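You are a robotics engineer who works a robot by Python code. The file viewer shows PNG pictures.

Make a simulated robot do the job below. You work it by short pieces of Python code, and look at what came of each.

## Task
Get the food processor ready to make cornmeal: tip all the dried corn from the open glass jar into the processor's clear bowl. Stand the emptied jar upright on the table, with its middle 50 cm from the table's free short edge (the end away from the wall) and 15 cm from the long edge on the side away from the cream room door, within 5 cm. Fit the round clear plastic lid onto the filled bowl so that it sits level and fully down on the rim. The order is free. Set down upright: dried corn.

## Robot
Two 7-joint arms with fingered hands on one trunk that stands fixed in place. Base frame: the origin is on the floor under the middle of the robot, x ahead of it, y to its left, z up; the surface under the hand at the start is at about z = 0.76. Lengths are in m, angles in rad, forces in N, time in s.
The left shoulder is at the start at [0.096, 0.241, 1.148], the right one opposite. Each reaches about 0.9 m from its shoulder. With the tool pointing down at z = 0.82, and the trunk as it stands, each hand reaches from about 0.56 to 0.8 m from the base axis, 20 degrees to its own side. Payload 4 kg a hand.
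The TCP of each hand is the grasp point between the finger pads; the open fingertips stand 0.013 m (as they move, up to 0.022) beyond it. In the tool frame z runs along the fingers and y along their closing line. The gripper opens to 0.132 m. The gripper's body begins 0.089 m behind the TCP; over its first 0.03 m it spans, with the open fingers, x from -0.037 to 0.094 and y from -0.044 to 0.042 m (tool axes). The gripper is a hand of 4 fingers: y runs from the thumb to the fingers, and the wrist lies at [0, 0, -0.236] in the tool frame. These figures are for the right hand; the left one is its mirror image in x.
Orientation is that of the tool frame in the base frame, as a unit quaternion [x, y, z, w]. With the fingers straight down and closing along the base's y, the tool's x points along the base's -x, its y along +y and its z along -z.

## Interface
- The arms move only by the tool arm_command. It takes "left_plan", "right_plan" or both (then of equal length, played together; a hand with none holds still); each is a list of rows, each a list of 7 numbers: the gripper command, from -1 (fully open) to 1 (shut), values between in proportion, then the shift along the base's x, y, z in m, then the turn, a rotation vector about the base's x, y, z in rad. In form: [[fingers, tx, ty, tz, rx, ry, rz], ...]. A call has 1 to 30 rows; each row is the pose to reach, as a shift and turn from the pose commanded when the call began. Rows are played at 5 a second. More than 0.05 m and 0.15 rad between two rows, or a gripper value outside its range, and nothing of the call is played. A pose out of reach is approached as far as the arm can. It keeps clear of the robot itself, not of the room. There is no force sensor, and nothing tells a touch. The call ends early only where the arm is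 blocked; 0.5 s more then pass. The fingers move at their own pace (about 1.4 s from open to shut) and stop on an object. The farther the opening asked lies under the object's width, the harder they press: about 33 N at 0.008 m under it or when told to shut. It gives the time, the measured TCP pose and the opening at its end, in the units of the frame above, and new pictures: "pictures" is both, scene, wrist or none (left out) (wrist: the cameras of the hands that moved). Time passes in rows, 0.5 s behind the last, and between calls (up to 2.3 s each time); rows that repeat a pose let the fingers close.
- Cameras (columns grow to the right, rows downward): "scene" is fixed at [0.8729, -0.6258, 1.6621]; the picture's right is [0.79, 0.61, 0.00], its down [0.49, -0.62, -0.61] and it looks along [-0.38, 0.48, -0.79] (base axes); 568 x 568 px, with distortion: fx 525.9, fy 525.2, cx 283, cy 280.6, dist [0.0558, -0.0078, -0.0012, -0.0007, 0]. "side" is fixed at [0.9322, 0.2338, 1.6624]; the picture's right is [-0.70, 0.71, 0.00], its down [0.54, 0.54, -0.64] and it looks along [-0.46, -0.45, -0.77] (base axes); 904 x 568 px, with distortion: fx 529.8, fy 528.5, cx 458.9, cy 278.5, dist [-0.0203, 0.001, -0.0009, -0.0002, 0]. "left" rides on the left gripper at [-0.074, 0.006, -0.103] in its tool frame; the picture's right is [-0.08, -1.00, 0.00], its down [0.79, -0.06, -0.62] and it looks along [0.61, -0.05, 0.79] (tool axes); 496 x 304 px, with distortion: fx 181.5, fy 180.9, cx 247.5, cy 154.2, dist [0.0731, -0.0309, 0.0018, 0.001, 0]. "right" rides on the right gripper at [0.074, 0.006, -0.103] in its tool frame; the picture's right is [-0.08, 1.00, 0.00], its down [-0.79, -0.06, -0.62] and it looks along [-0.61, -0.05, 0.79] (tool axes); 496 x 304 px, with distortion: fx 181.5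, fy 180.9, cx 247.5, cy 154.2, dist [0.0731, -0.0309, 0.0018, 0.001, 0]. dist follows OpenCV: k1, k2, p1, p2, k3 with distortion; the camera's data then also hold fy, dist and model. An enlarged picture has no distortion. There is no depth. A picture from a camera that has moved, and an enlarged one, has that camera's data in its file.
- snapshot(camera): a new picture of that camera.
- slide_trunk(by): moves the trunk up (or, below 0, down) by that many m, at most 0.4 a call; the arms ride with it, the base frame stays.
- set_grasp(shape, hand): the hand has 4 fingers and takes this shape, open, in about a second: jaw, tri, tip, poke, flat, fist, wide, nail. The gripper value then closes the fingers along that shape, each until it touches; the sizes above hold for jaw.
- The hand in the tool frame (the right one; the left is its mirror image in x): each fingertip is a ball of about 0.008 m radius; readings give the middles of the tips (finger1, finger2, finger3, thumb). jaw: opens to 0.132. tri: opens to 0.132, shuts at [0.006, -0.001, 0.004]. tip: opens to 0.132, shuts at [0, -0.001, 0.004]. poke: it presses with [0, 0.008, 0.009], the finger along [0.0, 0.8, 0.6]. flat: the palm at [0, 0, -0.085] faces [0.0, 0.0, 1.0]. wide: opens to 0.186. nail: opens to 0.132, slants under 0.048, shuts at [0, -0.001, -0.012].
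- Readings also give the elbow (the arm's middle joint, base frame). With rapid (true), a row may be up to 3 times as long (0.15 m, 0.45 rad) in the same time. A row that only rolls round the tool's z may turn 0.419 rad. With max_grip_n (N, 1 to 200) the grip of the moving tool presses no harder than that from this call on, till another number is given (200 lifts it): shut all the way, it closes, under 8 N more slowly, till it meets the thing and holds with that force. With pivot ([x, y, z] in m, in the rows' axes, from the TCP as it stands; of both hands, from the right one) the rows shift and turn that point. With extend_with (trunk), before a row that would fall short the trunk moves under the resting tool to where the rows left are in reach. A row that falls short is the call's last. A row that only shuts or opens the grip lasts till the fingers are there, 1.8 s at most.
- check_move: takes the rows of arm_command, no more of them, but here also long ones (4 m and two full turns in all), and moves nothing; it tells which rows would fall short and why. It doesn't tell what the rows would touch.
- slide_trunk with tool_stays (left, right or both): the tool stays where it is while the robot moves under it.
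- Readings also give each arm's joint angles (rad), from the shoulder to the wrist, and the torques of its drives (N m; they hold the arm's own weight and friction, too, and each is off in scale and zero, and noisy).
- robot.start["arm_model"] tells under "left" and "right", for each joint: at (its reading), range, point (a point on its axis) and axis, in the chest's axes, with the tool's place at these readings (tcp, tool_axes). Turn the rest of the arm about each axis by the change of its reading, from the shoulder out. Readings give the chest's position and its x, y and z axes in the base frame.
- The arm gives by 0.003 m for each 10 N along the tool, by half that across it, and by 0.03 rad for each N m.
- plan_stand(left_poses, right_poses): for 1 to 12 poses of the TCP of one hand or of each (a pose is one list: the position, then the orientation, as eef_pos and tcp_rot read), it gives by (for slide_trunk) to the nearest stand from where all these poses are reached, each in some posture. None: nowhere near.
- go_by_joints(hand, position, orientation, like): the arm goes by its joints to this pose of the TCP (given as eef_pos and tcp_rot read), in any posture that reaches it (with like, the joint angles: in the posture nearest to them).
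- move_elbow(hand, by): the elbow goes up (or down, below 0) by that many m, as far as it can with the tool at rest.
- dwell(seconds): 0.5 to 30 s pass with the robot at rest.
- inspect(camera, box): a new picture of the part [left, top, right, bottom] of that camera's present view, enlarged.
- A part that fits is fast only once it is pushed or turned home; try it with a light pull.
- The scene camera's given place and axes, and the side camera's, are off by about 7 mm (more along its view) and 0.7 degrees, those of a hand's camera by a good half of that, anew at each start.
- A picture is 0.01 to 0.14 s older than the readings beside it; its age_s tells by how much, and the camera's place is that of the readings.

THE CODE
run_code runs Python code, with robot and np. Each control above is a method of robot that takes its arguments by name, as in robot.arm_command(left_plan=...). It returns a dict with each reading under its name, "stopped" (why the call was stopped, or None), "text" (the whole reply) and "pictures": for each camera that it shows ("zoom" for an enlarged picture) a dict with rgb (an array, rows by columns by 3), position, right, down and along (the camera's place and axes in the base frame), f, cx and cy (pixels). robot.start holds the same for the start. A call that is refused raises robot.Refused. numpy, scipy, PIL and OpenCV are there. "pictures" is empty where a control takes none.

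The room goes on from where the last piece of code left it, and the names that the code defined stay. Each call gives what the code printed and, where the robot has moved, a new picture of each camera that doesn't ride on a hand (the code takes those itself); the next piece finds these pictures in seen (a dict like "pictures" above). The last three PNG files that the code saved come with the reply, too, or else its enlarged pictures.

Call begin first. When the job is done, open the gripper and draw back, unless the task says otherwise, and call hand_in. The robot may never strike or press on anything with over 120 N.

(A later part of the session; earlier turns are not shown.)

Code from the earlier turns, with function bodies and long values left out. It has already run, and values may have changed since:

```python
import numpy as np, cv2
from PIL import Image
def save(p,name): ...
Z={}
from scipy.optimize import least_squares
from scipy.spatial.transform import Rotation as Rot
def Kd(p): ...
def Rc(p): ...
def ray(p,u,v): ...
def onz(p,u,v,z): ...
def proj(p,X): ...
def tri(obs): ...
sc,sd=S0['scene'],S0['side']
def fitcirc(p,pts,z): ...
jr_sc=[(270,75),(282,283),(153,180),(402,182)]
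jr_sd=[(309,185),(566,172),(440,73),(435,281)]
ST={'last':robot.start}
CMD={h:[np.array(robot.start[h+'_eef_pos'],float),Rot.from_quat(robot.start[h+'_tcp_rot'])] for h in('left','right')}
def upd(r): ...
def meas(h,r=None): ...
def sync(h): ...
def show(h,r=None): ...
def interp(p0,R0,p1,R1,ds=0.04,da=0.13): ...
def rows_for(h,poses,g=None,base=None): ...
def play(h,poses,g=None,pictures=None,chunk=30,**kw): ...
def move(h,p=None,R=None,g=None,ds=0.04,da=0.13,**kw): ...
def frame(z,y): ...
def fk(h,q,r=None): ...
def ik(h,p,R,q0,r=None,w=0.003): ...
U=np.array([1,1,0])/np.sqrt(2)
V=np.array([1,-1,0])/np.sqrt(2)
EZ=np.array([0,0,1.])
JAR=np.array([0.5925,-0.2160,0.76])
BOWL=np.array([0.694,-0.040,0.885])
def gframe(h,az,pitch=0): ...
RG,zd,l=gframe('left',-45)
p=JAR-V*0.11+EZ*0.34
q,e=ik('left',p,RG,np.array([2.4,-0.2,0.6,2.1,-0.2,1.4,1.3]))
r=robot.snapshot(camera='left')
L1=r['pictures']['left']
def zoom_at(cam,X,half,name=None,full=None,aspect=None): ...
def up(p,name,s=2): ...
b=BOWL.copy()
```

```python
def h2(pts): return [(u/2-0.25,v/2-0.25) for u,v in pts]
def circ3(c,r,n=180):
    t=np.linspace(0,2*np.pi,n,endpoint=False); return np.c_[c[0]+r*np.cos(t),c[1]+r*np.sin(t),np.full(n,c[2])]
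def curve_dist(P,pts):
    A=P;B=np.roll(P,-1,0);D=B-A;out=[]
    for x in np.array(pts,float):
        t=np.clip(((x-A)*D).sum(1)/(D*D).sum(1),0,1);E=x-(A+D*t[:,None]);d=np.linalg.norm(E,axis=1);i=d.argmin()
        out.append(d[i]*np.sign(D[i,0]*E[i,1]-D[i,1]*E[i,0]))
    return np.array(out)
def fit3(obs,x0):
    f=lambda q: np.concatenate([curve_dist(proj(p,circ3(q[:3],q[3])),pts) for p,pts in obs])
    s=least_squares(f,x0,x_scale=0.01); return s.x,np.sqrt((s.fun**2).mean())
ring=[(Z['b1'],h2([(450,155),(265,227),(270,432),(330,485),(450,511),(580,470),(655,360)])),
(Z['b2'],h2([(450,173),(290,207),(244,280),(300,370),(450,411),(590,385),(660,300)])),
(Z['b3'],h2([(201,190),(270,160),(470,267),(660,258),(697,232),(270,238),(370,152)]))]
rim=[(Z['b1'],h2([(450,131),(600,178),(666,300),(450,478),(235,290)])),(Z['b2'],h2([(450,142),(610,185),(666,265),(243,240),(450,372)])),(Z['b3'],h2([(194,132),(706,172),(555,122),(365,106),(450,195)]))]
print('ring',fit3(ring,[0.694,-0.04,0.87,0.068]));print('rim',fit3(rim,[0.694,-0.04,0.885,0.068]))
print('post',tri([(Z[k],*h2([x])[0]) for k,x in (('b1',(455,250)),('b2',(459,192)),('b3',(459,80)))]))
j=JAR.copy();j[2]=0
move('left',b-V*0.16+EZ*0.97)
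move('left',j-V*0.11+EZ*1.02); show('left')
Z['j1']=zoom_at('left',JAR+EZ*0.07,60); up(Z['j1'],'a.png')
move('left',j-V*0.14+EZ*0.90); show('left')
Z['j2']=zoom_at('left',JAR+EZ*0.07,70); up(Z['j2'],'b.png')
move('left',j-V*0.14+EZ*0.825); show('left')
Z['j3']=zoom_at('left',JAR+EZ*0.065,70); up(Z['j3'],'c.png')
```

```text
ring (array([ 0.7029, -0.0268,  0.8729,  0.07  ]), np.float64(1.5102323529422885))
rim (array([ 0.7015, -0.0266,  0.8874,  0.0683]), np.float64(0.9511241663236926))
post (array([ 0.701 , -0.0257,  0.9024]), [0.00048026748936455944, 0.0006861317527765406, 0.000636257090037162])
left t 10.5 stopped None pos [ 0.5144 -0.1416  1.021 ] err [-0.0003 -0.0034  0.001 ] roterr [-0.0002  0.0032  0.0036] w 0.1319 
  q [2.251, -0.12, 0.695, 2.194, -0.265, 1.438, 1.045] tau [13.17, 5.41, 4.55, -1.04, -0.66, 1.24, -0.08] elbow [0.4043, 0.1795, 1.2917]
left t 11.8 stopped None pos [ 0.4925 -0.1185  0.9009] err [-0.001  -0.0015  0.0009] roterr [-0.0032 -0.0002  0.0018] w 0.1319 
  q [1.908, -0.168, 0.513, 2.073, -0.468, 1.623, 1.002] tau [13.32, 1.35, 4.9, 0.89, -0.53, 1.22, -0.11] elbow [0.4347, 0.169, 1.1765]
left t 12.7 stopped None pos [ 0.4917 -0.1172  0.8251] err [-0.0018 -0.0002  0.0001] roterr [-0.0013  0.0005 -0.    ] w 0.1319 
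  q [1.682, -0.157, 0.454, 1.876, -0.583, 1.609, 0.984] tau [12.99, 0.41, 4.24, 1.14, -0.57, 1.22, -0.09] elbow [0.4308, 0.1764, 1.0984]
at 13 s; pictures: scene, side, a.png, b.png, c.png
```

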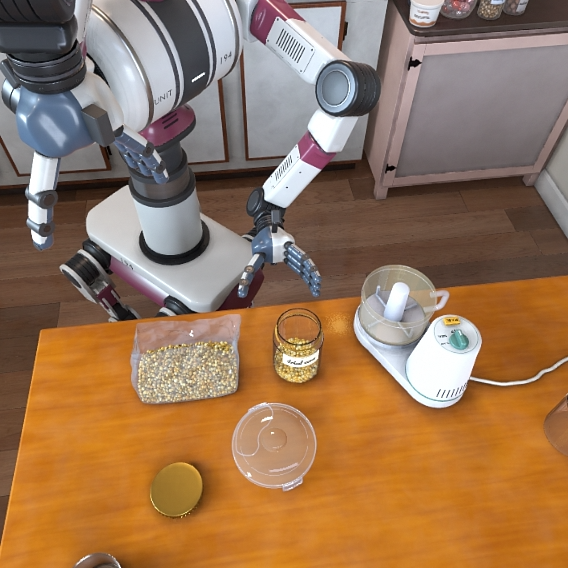

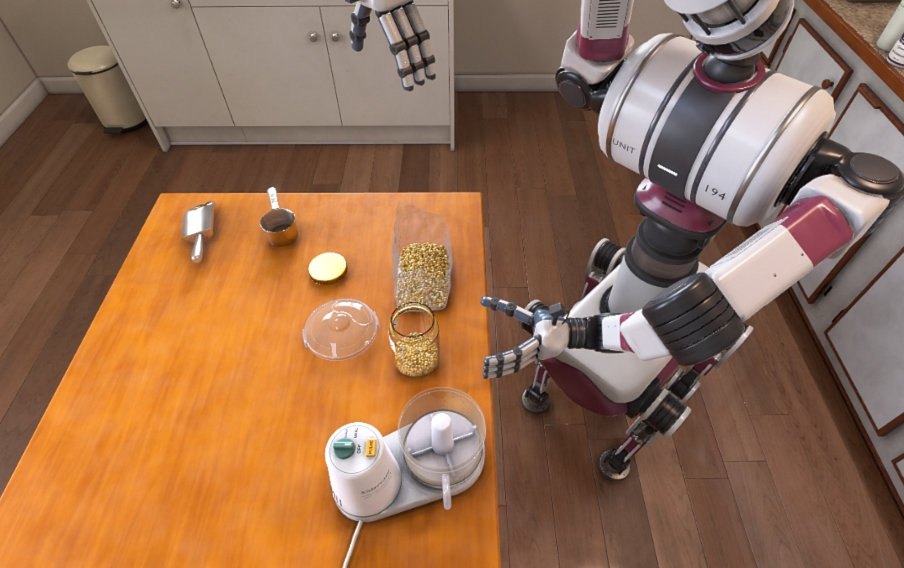

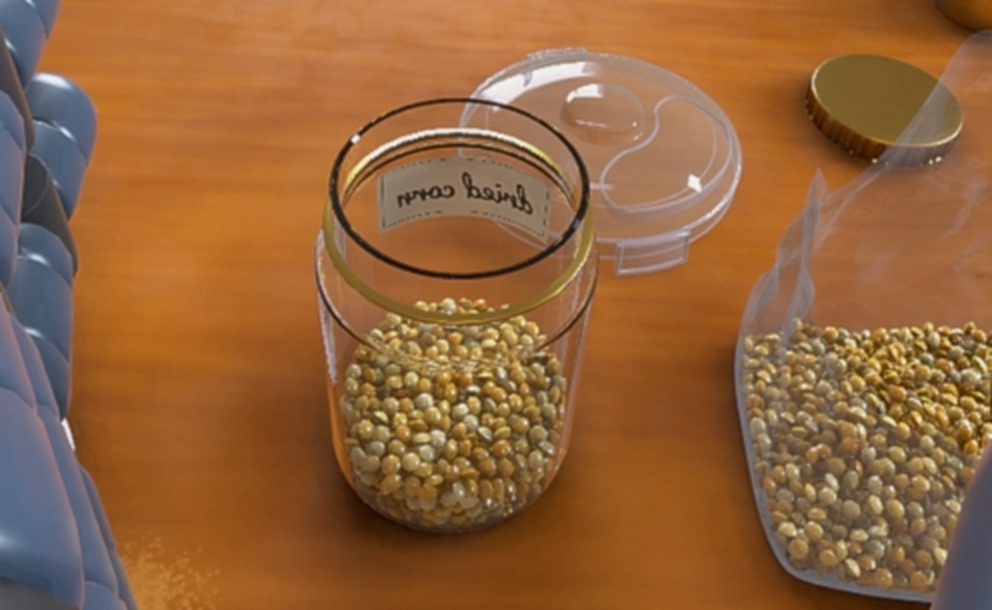

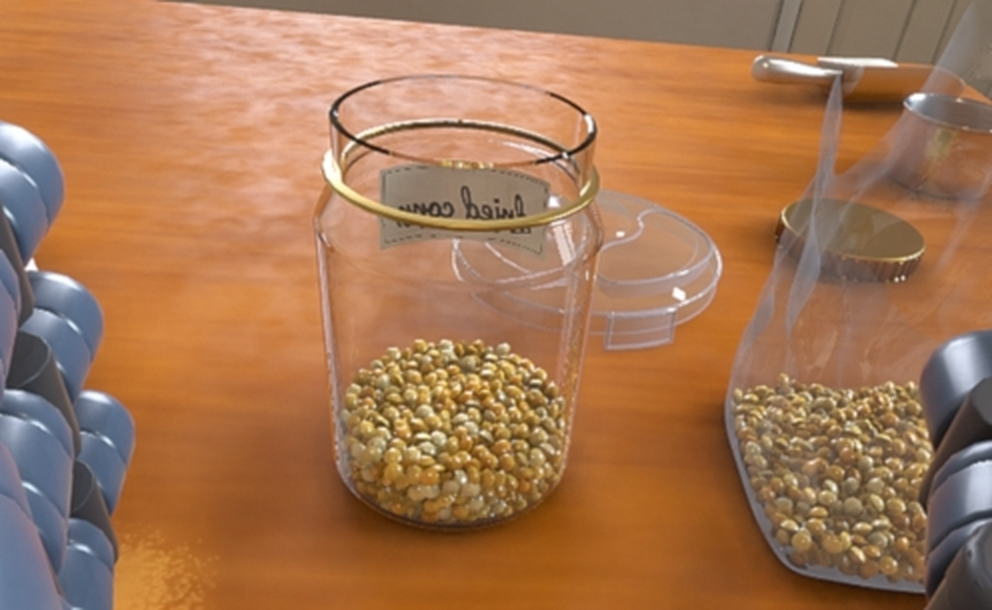

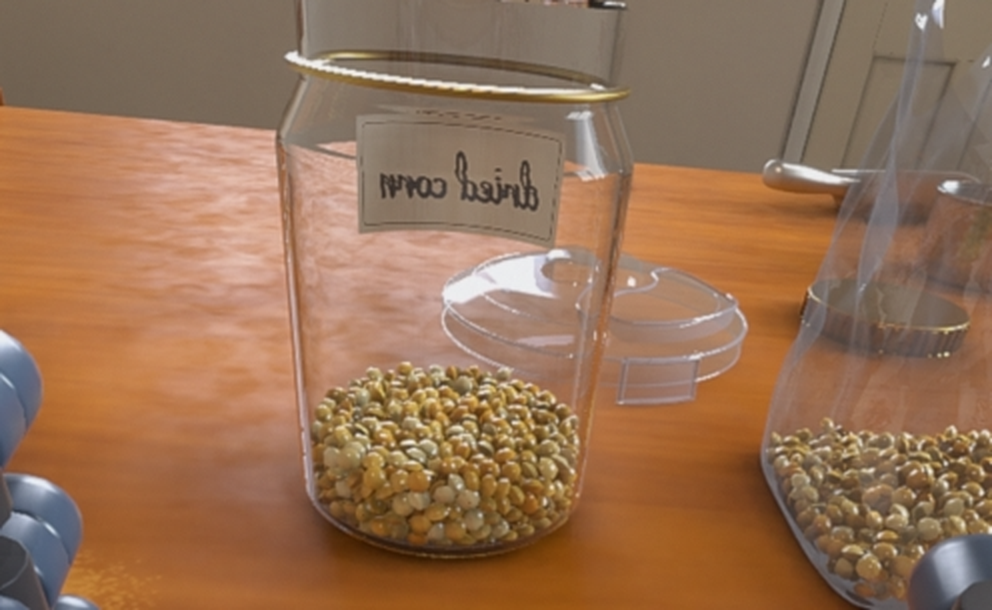

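```python
jrim=[(Z['j1'],h2([(455,100),(334,185),(586,195),(460,275),(380,252),(550,128)])),(Z['j2'],h2([(460,76),(333,113),(595,130),(460,165),(380,153),(550,93)]))]
print('jar rim',fit3(jrim,[0.594,-0.21,0.887,0.038]))
gold=[(Z['j1'],h2([(460,318),(328,235),(380,298),(550,292),(460,132)])),(Z['j2'],h2([(460,224),(327,165),(597,180),(460,124),(380,210)])),(Z['j3'],h2([(290,58),(627,93),(460,89),(460,56)]))]
print('gold',fit3(gold,[0.594,-0.21,0.87,0.04]))
base=[(Z['j1'],h2([(450,533),(355,488),(545,488)])),(Z['j2'],h2([(450,532),(345,490),(555,492)])),(Z['j3'],h2([(450,557),(320,517),(565,525),(380,547),(520,550)]))]
print('base',fit3(base,[0.594,-0.21,0.76,0.04]))
def tips(h,r=None):
    r=r or ST['last'];p,R=meas(h,r);return p+R.apply(np.array(r[h+'_fingertips']))
def overlay(p,pts,name,s=1,curves=()):
    im=np.ascontiguousarray(np.asarray(p['rgb']).astype(np.uint8))
    if s!=1: im=cv2.resize(im,None,fx=s,fy=s,interpolation=cv2.INTER_CUBIC)
    if len(pts):
        for u,v in proj(p,pts): cv2.circle(im,(int(round((u+.5)*s-.5)),int(round((v+.5)*s-.5))),3,(255,0,0),-1)
    for c in curves:
        for u,v in proj(p,c): cv2.circle(im,(int(round((u+.5)*s-.5)),int(round((v+.5)*s-.5))),1,(0,255,0),-1)
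    Image.fromarray(im).save(name)
T=tips('left');print(T)
Z['t_sc']=zoom_at('scene',T.mean(0),50);overlay(Z['t_sc'],T,'a.png')
Z['t_sd']=zoom_at('side',T.mean(0),55);overlay(Z['t_sd'],T,'b.png')
f=robot.snapshot(camera='left')['pictures']['left'];overlay(f,T,'c.png',2)
```

```text
jar rim (array([ 0.6015, -0.2057,  0.8943,  0.0386]), np.float64(0.7543259475333634))
gold (array([ 0.6003, -0.2043,  0.8802,  0.0411]), np.float64(1.127137281381452))
base (array([ 0.6036, -0.207 ,  0.7629,  0.0469]), np.float64(0.7004275052669799))
[[ 0.548  -0.0688  0.8481]
 [ 0.5474 -0.0688  0.8249]
 [ 0.5469 -0.0682  0.8017]
 [ 0.44   -0.1738  0.8254]]
at 13 s; pictures: a.png, b.png, c.png
```

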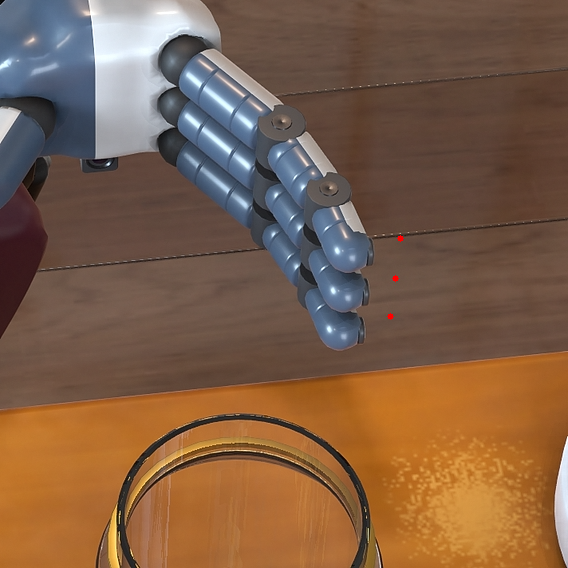

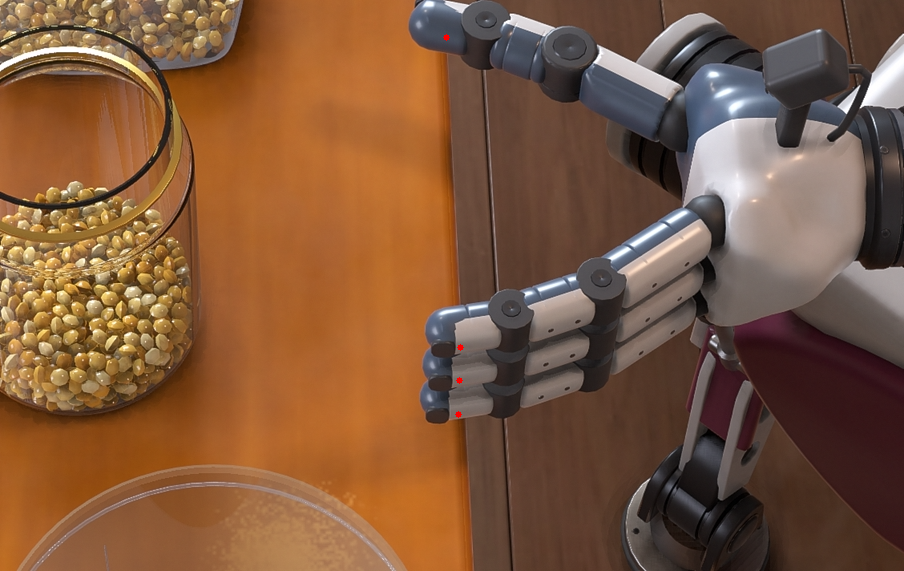

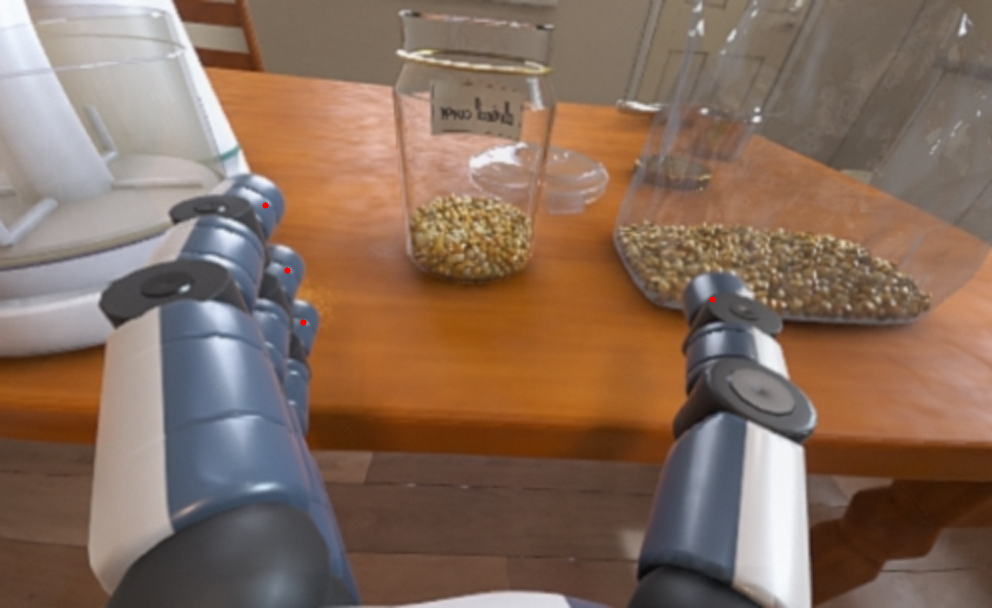

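```python
CORR={k:np.zeros(6) for k in('scene','side','left','right')}
def corr(p,c):
    q=dict(p);R=Rc(p); q['position']=np.array(p['position'])+R.T@c[:3]
    R2=Rot.from_rotvec(c[3:]).as_matrix().T@R; q['right'],q['down'],q['along']=R2; return q
def C(cam,p): return corr(p,CORR[cam])
Lf=f
KNOWN=[('scene',Z['t_sc'],T[:3],[(345,248),(340,289),(335,326)],4),
('side',Z['t_sd'],T,[(443,327),(441,363),(439,397),(430,26)],4),
('left',Lf,T,h2([(252,204),(275,270),(294,323),(714,298)]),1.5)]
CIRC={'ring':[('left',p,x,1.0) for p,x in ring]+[('scene',Z['sc_proc'],[(200,66),(346,185),(240,277),(80,160),(130,240),(300,105)],1.5),('side',Z['sd_proc'],[(565,71),(414,225),(719,225),(565,366),(470,335),(670,115)],1.5)],
'rim':[('left',p,x,1.0) for p,x in rim]+[('scene',Z['sc_proc'],[(195,52),(130,70),(290,80)],1.5),('side',Z['sd_proc'],[(565,60),(470,95),(660,92)],1.5)],
'jrim':[('left',p,x,1.0) for p,x in jrim]+[('scene',Z['sc_jar'],jr_sc,2),('side',Z['sd_jar'],jr_sd,2)]}
CIRC0={'ring':[0.702,-0.027,0.873,0.07],'rim':[0.702,-0.027,0.887,0.068],'jrim':[0.601,-0.206,0.894,0.0385]}
PTS={'post':[('left',Z[k],h2([x])[0],1.5) for k,x in (('b1',(455,250)),('b2',(459,192)),('b3',(459,80)))]+[('scene',Z['sc_proc'],(219,135),3),('side',Z['sd_proc'],(564,178),3)],
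'corner':[('scene',sc,(41,329),1),('side',sd,(480,193),1)],
'pulse':[('scene',Z['sc_proc'],(397,248),2),('side',Z['sd_proc'],(315,274),2)]}
PTS0={'post':[0.701,-0.026,0.902],'corner':[0.14,-0.47,0.76],'pulse':[0.8,-0.068,0.925]}
def bundle():
    cams=list(CORR);cn=list(CIRC);pn=list(PTS)
    x0=np.r_[np.concatenate([CORR[c] for c in cams]),np.concatenate([CIRC0[c] for c in cn]),np.concatenate([PTS0[c] for c in pn])]
    def un(x):
        cc={c:x[6*i:6*i+6] for i,c in enumerate(cams)};o=6*len(cams)
        ci={c:x[o+4*i:o+4*i+4] for i,c in enumerate(cn)};o+=4*len(cn)
        return cc,ci,{c:x[o+3*i:o+3*i+3] for i,c in enumerate(pn)}
    def res(x):
        cc,ci,pp=un(x);out=[]
        for c in cams:
            s=1 if c in('scene','side') else 0.55
            out.append(cc[c]/(np.array([.005,.005,.008,.009,.009,.009])*s))
        for c,p,X,uv,s in KNOWN: out.append(((proj(corr(p,cc[c]),X)-np.array(uv))/s).ravel())
        for n in cn:
            P=circ3(ci[n][:3],ci[n][3],120)
            for c,p,uv,s in CIRC[n]: out.append(curve_dist(proj(corr(p,cc[c]),P),uv)/s)
        for n in pn:
            for c,p,uv,s in PTS[n]: out.append((proj(corr(p,cc[c]),pp[n])[0]-np.array(uv))/s)
        return np.concatenate(out)
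    s=least_squares(res,x0,x_scale=0.005,loss='soft_l1');cc,ci,pp=un(s.x)
    CORR.update(cc);CIRC0.update(ci);PTS0.update(pp)
    print('rms',np.sqrt((s.fun**2).mean()));[print(k,v) for d in(cc,ci,pp) for k,v in d.items()]
bundle()
for cam,p,pts in(('scene',sc,[(41,329),(300,302),(567,276),(0,545),(20,430)]),('side',sd,[(480,193),(161,194),(490,370),(499,567),(0,497)])):
    print(cam,[onz(C(cam,p),u,v,0.76)[:2] for u,v in pts])
```

```text
rms 0.9673418033998512
scene [-0.0011  0.0012 -0.0007  0.0046  0.0181 -0.0007]
side [-0.0019 -0.0017 -0.0048 -0.0063  0.0067 -0.0014]
left [ 0.0016 -0.001   0.0028 -0.0073 -0.0043 -0.0058]
right [0. 0. 0. 0. 0. 0.]
ring [ 0.7016 -0.0267  0.8712  0.0688]
rim [ 0.7019 -0.0276  0.8849  0.0679]
jrim [ 0.6001 -0.2055  0.8933  0.038 ]
post [ 0.7013 -0.0271  0.8996]
corner [ 0.1515 -0.4528  0.7602]
pulse [ 0.8085 -0.06    0.9311]
scene [array([ 0.1506, -0.4526]), array([ 0.5194, -0.0821]), array([0.9378, 0.3325]), array([ 0.427 , -0.7307]), array([ 0.2956, -0.6039])]
side [array([ 0.1526, -0.4525]), array([ 0.7335, -1.0309]), array([ 0.5176, -0.0844]), array([0.7637, 0.1596]), array([ 1.2749, -0.4995])]
at 13 s; pictures: none, as the robot has not moved
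```

```python
JAR=np.array([0.6005,-0.2057,0.76]); BOWL=np.array([0.7016,-0.027,0.886])
move('left',JAR-V*0.14+EZ*0.062,g=-0.9)
move('left',JAR-V*0.05+EZ*0.062,ds=0.02); show('left')
f=robot.snapshot(camera='left')['pictures']['left'];up(f,'a.png')
move('left',JAR+V*0.006+EZ*0.062,ds=0.012); show('left')
f=robot.snapshot(camera='left')['pictures']['left'];up(f,'b.png')
zoom_at('scene',JAR+EZ*0.06,70,'c.png');
```

```text
left t 15.0 stopped None pos [ 0.5666 -0.1719  0.8219] err [ 0.0015 -0.0016 -0.0001] roterr [-0.0008  0.0018  0.0031] w 0.1243 
  q [1.648, -0.175, 0.56, 1.574, -0.569, 1.326, 1.035] tau [14.54, -0.22, 5.16, -0.11, -0.66, 1.29, -0.15] elbow [0.4257, 0.1699, 1.09]
left t 16.7 stopped None pos [ 0.6041 -0.2089  0.8215] err [-0.0006  0.001  -0.0005] roterr [0.0005 0.0013 0.0018] w 0.1244 
  q [1.595, -0.206, 0.635, 1.367, -0.583, 1.157, 1.044] tau [15.28, -1.45, 5.42, -1.0, -0.59, 1.37, -0.1] elbow [0.4199, 0.1512, 1.0739]
at 17 s; pictures: scene, side, a.png, b.png, c.png
```

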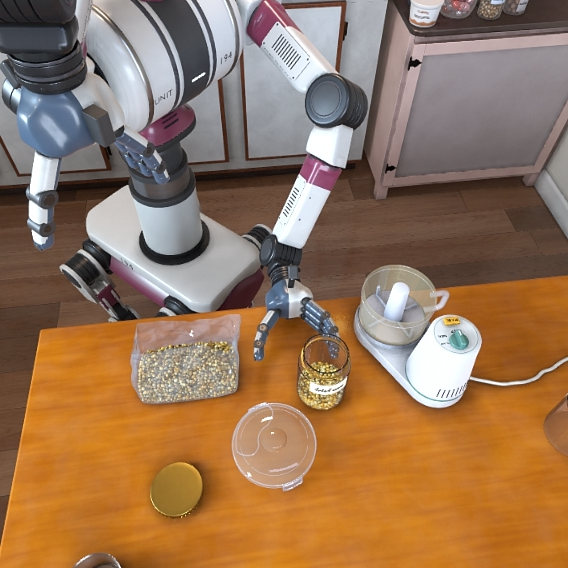

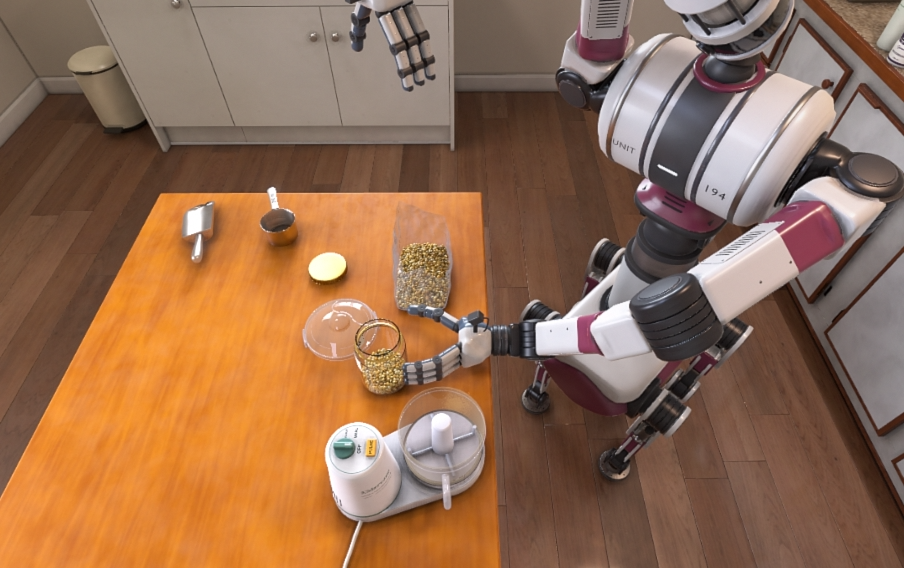

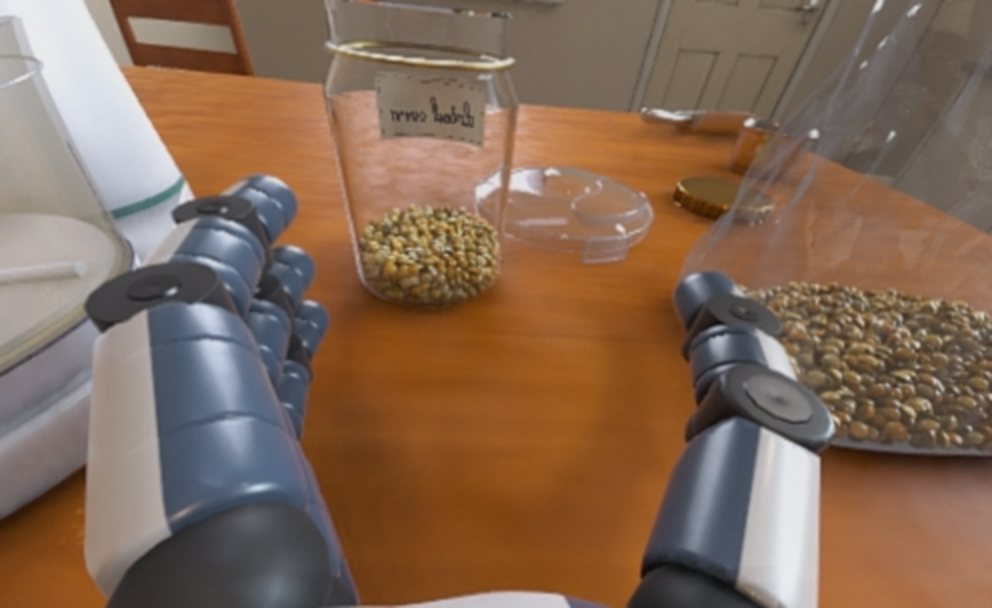

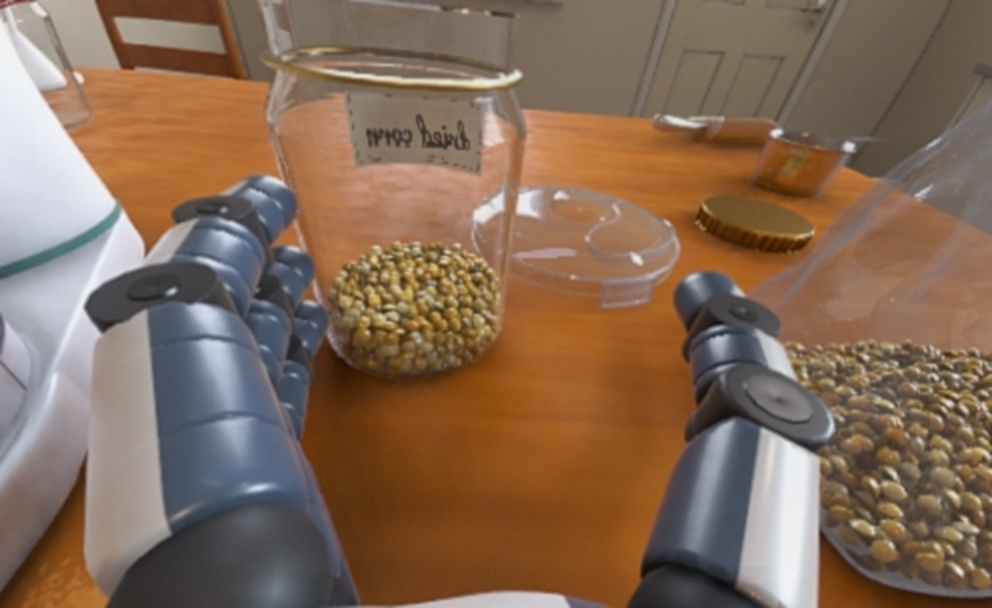

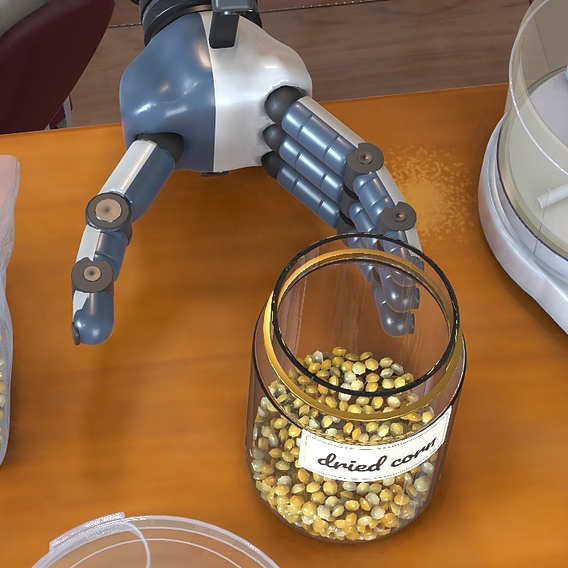

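```python
r=upd(robot.dwell(seconds=1.0)); show('left')
Z['sc_j2']=robot.inspect(camera='scene',box=[270,320,370,420])['pictures']['zoom']; save(Z['sc_j2'],'a.png')
Z['sd_j2']=robot.inspect(camera='side',box=[320,295,480,405])['pictures']['zoom']; save(Z['sd_j2'],'b.png')
n=robot.snapshot(camera='scene')['pictures']['scene']
d=np.abs(n['rgb'].astype(float)-sc['rgb'].astype(float)).max(2); Image.fromarray(np.clip(d*3,0,255).astype(np.uint8)).save('c.png')
```

```text
left t 17.7 stopped None pos [ 0.6041 -0.2087  0.8215] err [-0.0006  0.0012 -0.0005] roterr [0.0005 0.0013 0.0018] w 0.1244 
  q [1.597, -0.206, 0.635, 1.368, -0.583, 1.157, 1.044] tau [14.87, -1.61, 5.73, -1.33, -0.54, 1.37, -0.13] elbow [0.4199, 0.1512, 1.0739]
at 18 s; pictures: scene, side, a.png, b.png, c.png
```

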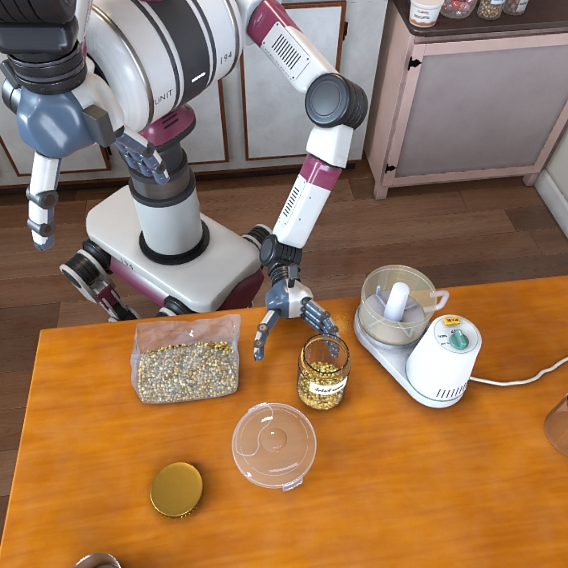

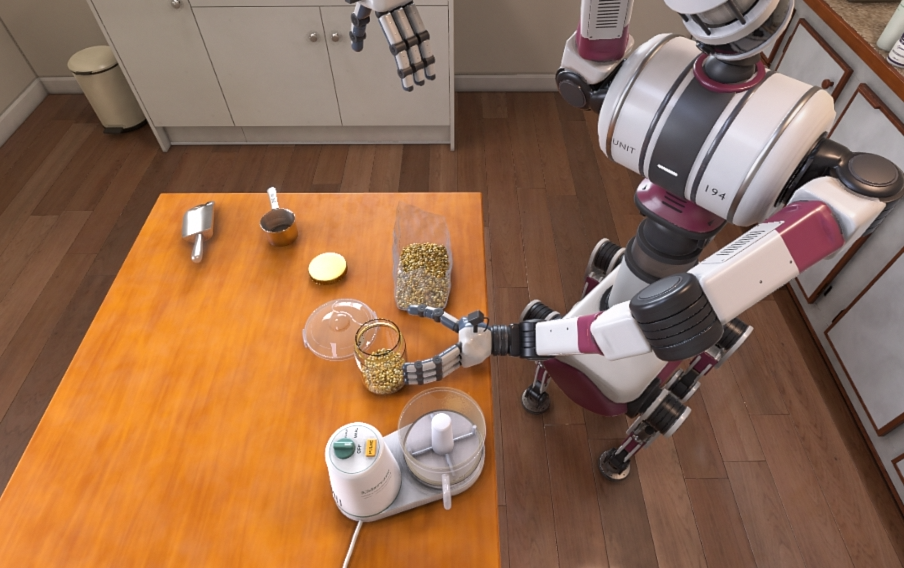

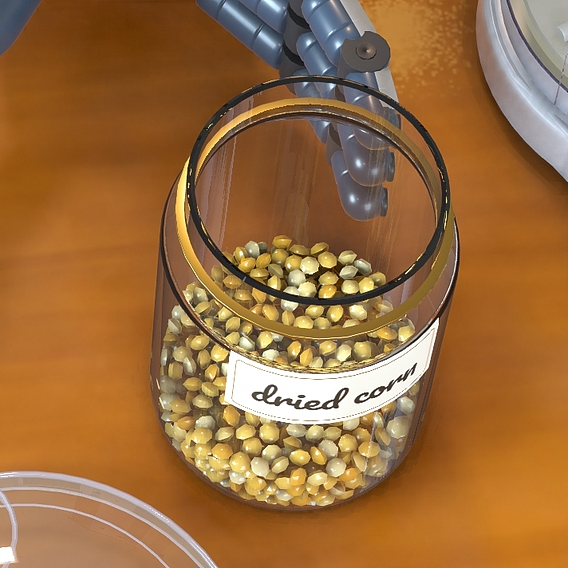

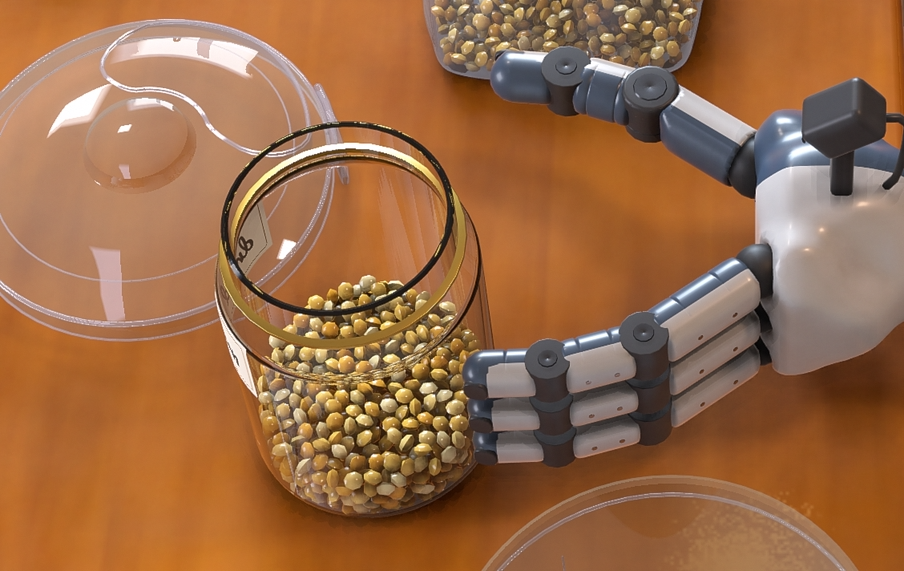

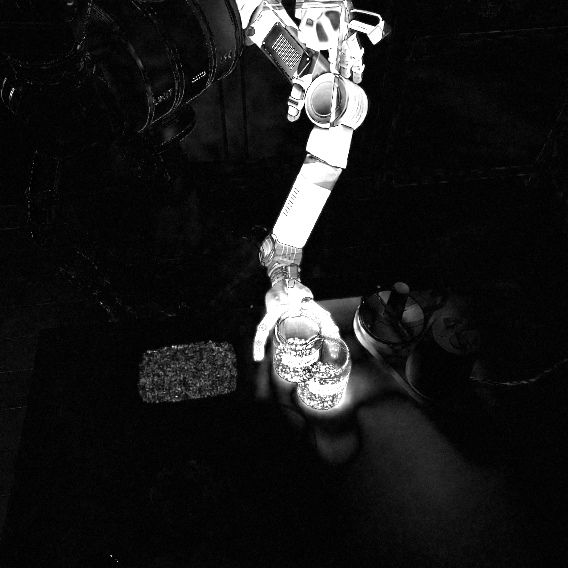

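```python
x,e=fit3([(C('scene',Z['sc_j2']),[(310,78),(190,185),(447,200),(325,302),(230,266),(410,117)]),(C('side',Z['sd_j2']),[(345,124),(224,225),(450,205),(335,313),(270,148),(415,283)])],[0.66,-0.22,0.893,0.038]);print(x,e)
CORNER=np.array([0.1515,-0.4526,0.76])
def uv(p): d=np.array(p)[:3]-CORNER; return np.array([d@U,d@V])
JAR=np.array([x[0],x[1],0.76]);print(uv(JAR),uv(BOWL),uv(CMD['left'][0]))
move('left',CMD['left'][0]-V*0.015,ds=0.015)
move('left',JAR-V*0.07+EZ*0.062,ds=0.012); show('left')
f=robot.snapshot(camera='left')['pictures']['left']
overlay(C('left',f),[],'a.png',2,[circ3(JAR+EZ*0.003,0.045),circ3(JAR+EZ*0.12,0.041)])
z=zoom_at('scene',JAR+EZ*0.06,80);overlay(C('scene',z),[],'b.png',1,[circ3(JAR+EZ*0.1335,0.038)])
```

```text
[ 0.6678 -0.2206  0.8932  0.0379] 0.5149197157945723
[0.5291 0.2011] [0.6899 0.088 ] [0.4921 0.1489]
left t 19.6 stopped None pos [ 0.6174 -0.1703  0.8228] err [-0.0009  0.0008  0.0008] roterr [-0.0008  0.0018  0.0005] w 0.1244 
  q [1.627, -0.129, 0.604, 1.421, -0.642, 1.169, 1.093] tau [15.11, -0.53, 5.4, -1.48, -0.56, 1.28, -0.12] elbow [0.4258, 0.18, 1.08]
at 20 s; pictures: scene, side, a.png, b.png
```

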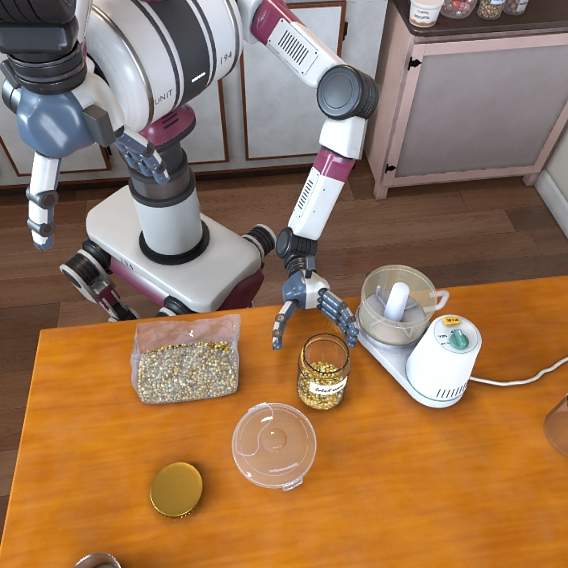

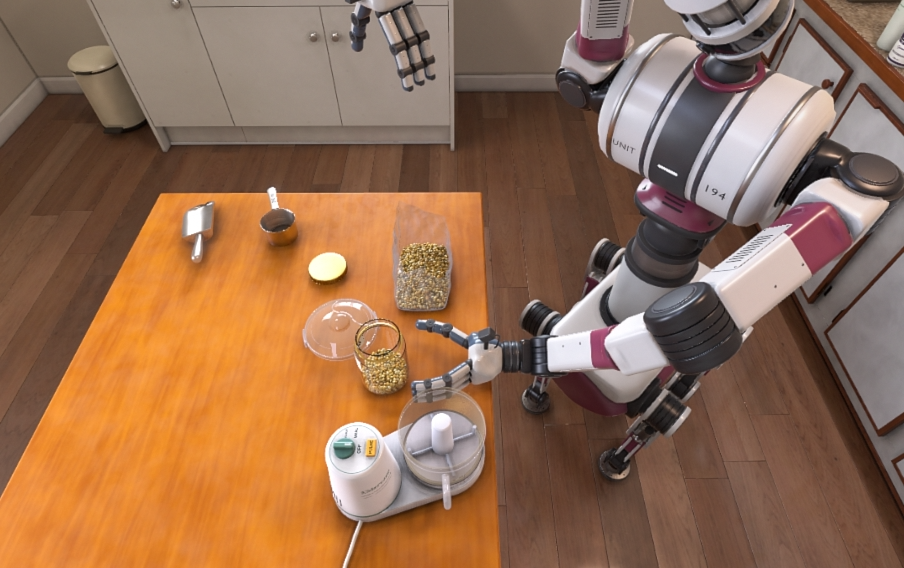

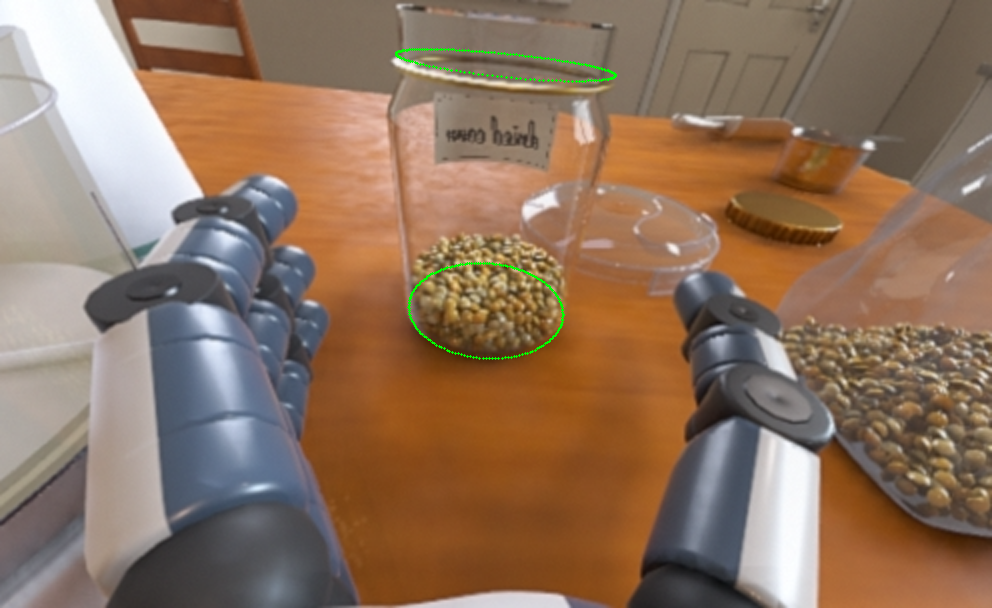

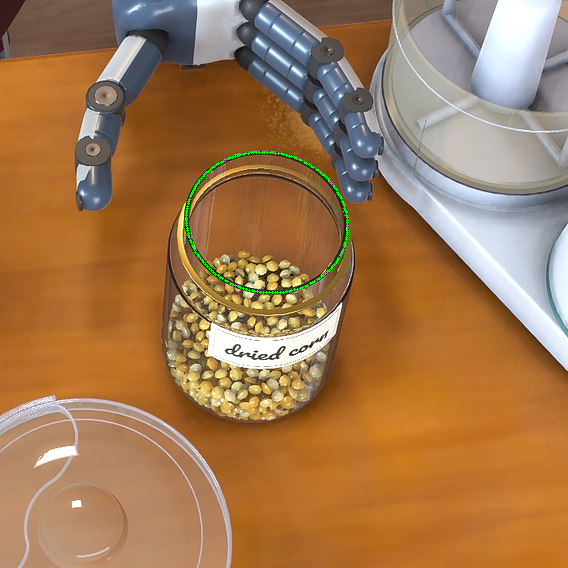

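```python
move('left',JAR+V*0.006+EZ*0.062,ds=0.012); show('left')
f=robot.snapshot(camera='left')['pictures']['left']
overlay(C('left',f),[],'a.png',2,[circ3(JAR+EZ*0.003,0.045)])
z=zoom_at('scene',JAR+EZ*0.06,70);overlay(C('scene',z),[],'b.png',1,[circ3(JAR+EZ*0.1335,0.038)])
zoom_at('side',JAR+EZ*0.06,60,'c.png');
```

```text
left t 21.3 stopped None pos [ 0.6713 -0.2254  0.8221] err [-0.0008 -0.0005  0.0001] roterr [-0.0008  0.0018  0.0005] w 0.1244 
  q [1.527, -0.248, 0.653, 1.038, -0.674, 0.937, 1.189] tau [15.61, -3.37, 4.91, -2.82, -0.41, 1.4, -0.1] elbow [0.4097, 0.1371, 1.0544]
at 21 s; pictures: scene, side, a.png, b.png, c.png
```

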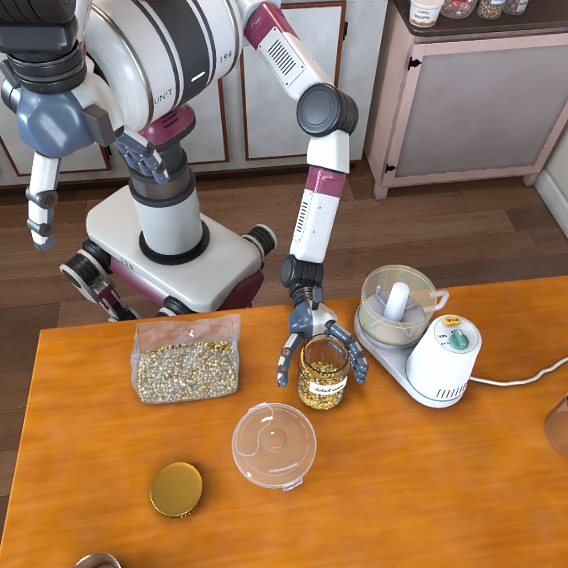

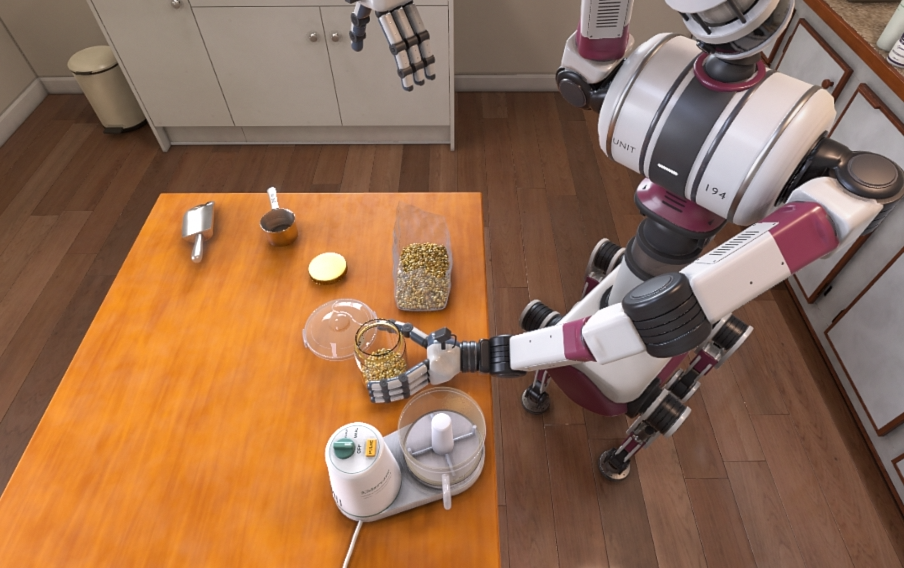

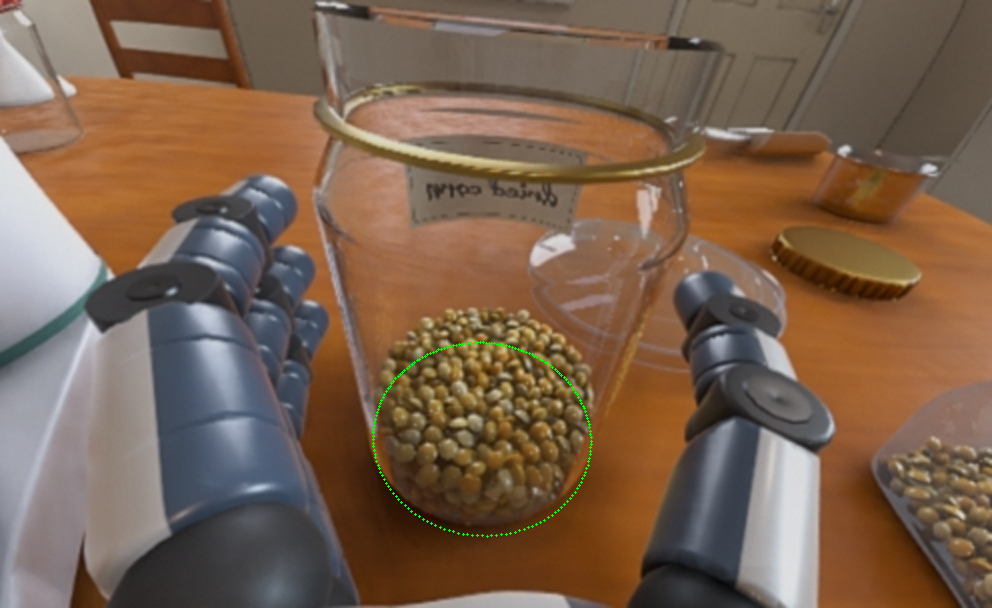

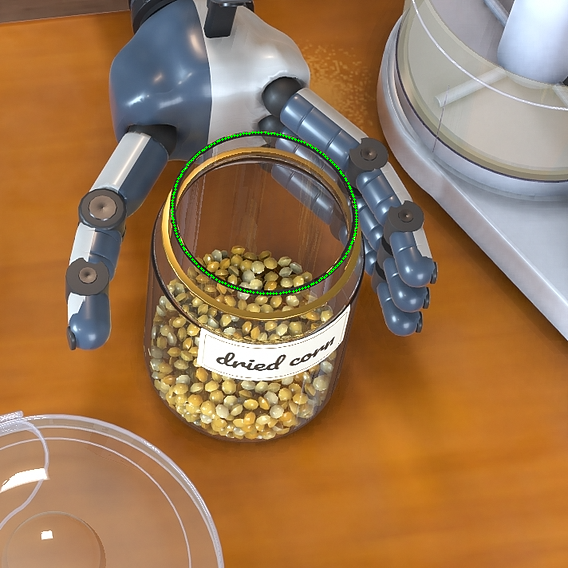

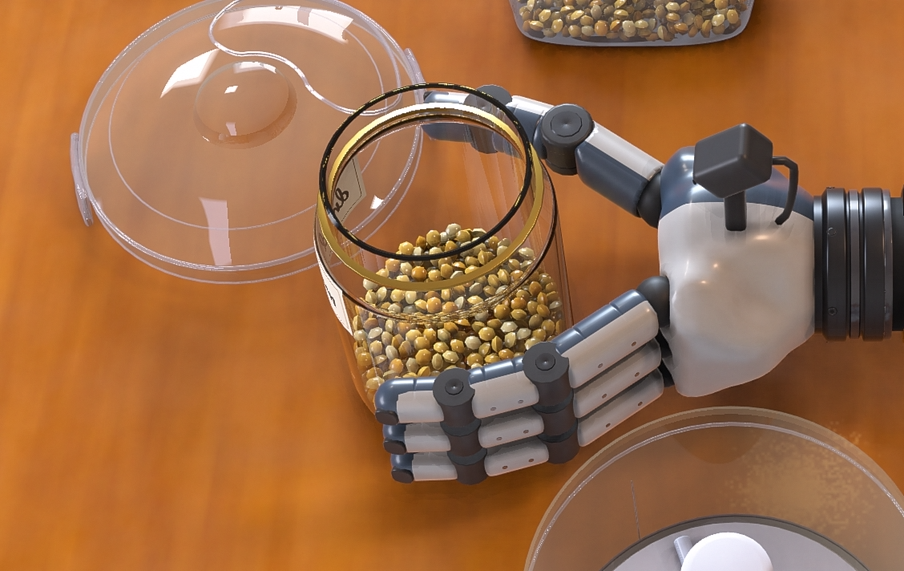

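```python
P=CMD['left']
play('left',[tuple(P)]*1,g=-0.55,max_grip_n=28)
play('left',[tuple(P)]*3,g=1.0); show('left'); print(ST['last']['left_fingertips'])
GRASP=meas('left')
f0=robot.snapshot(camera='left')['pictures']['left'];up(f0,'a.png')
move('left',CMD['left'][0]+EZ*0.03,ds=0.008); show('left'); print(ST['last']['left_fingertips'])
f=robot.snapshot(camera='left')['pictures']['left'];up(f,'b.png')
z=zoom_at('side',JAR+EZ*0.09,60);overlay(C('side',z),[],'c.png',1,[circ3(JAR+EZ*0.1635,0.038)])
```

```text
left t 24.4 stopped None pos [ 0.671  -0.2259  0.8219] err [-0.0011 -0.001  -0.0001] roterr [-0.0008  0.0018  0.0031] w 0.0806 
  q [1.527, -0.248, 0.653, 1.04, -0.672, 0.939, 1.187] tau [15.83, -2.64, 4.83, -2.17, -0.54, 1.23, -0.08] elbow [0.4093, 0.1401, 1.0549]
[[-0.0228, 0.0489, 0.0047], [0.0, 0.0488, 0.005], [0.0228, 0.0478, 0.0044], [0.0006, -0.0501, 0.0029]]
left t 25.7 stopped None pos [ 0.6713 -0.2246  0.8504] err [-0.0008  0.0003 -0.0016] roterr [-0.0008  0.0018  0.0005] w 0.0801 
  q [1.611, -0.223, 0.681, 1.15, -0.623, 0.948, 1.143] tau [17.87, -1.81, 6.78, -4.52, -0.91, 2.81, -0.08] elbow [0.4197, 0.1459, 1.0808]
[[-0.0228, 0.0489, 0.0047], [0.0, 0.0488, 0.005], [0.0228, 0.0478, 0.0044], [0.0006, -0.0501, 0.0029]]
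at 26 s; pictures: scene, side, a.png, b.png, c.png
```

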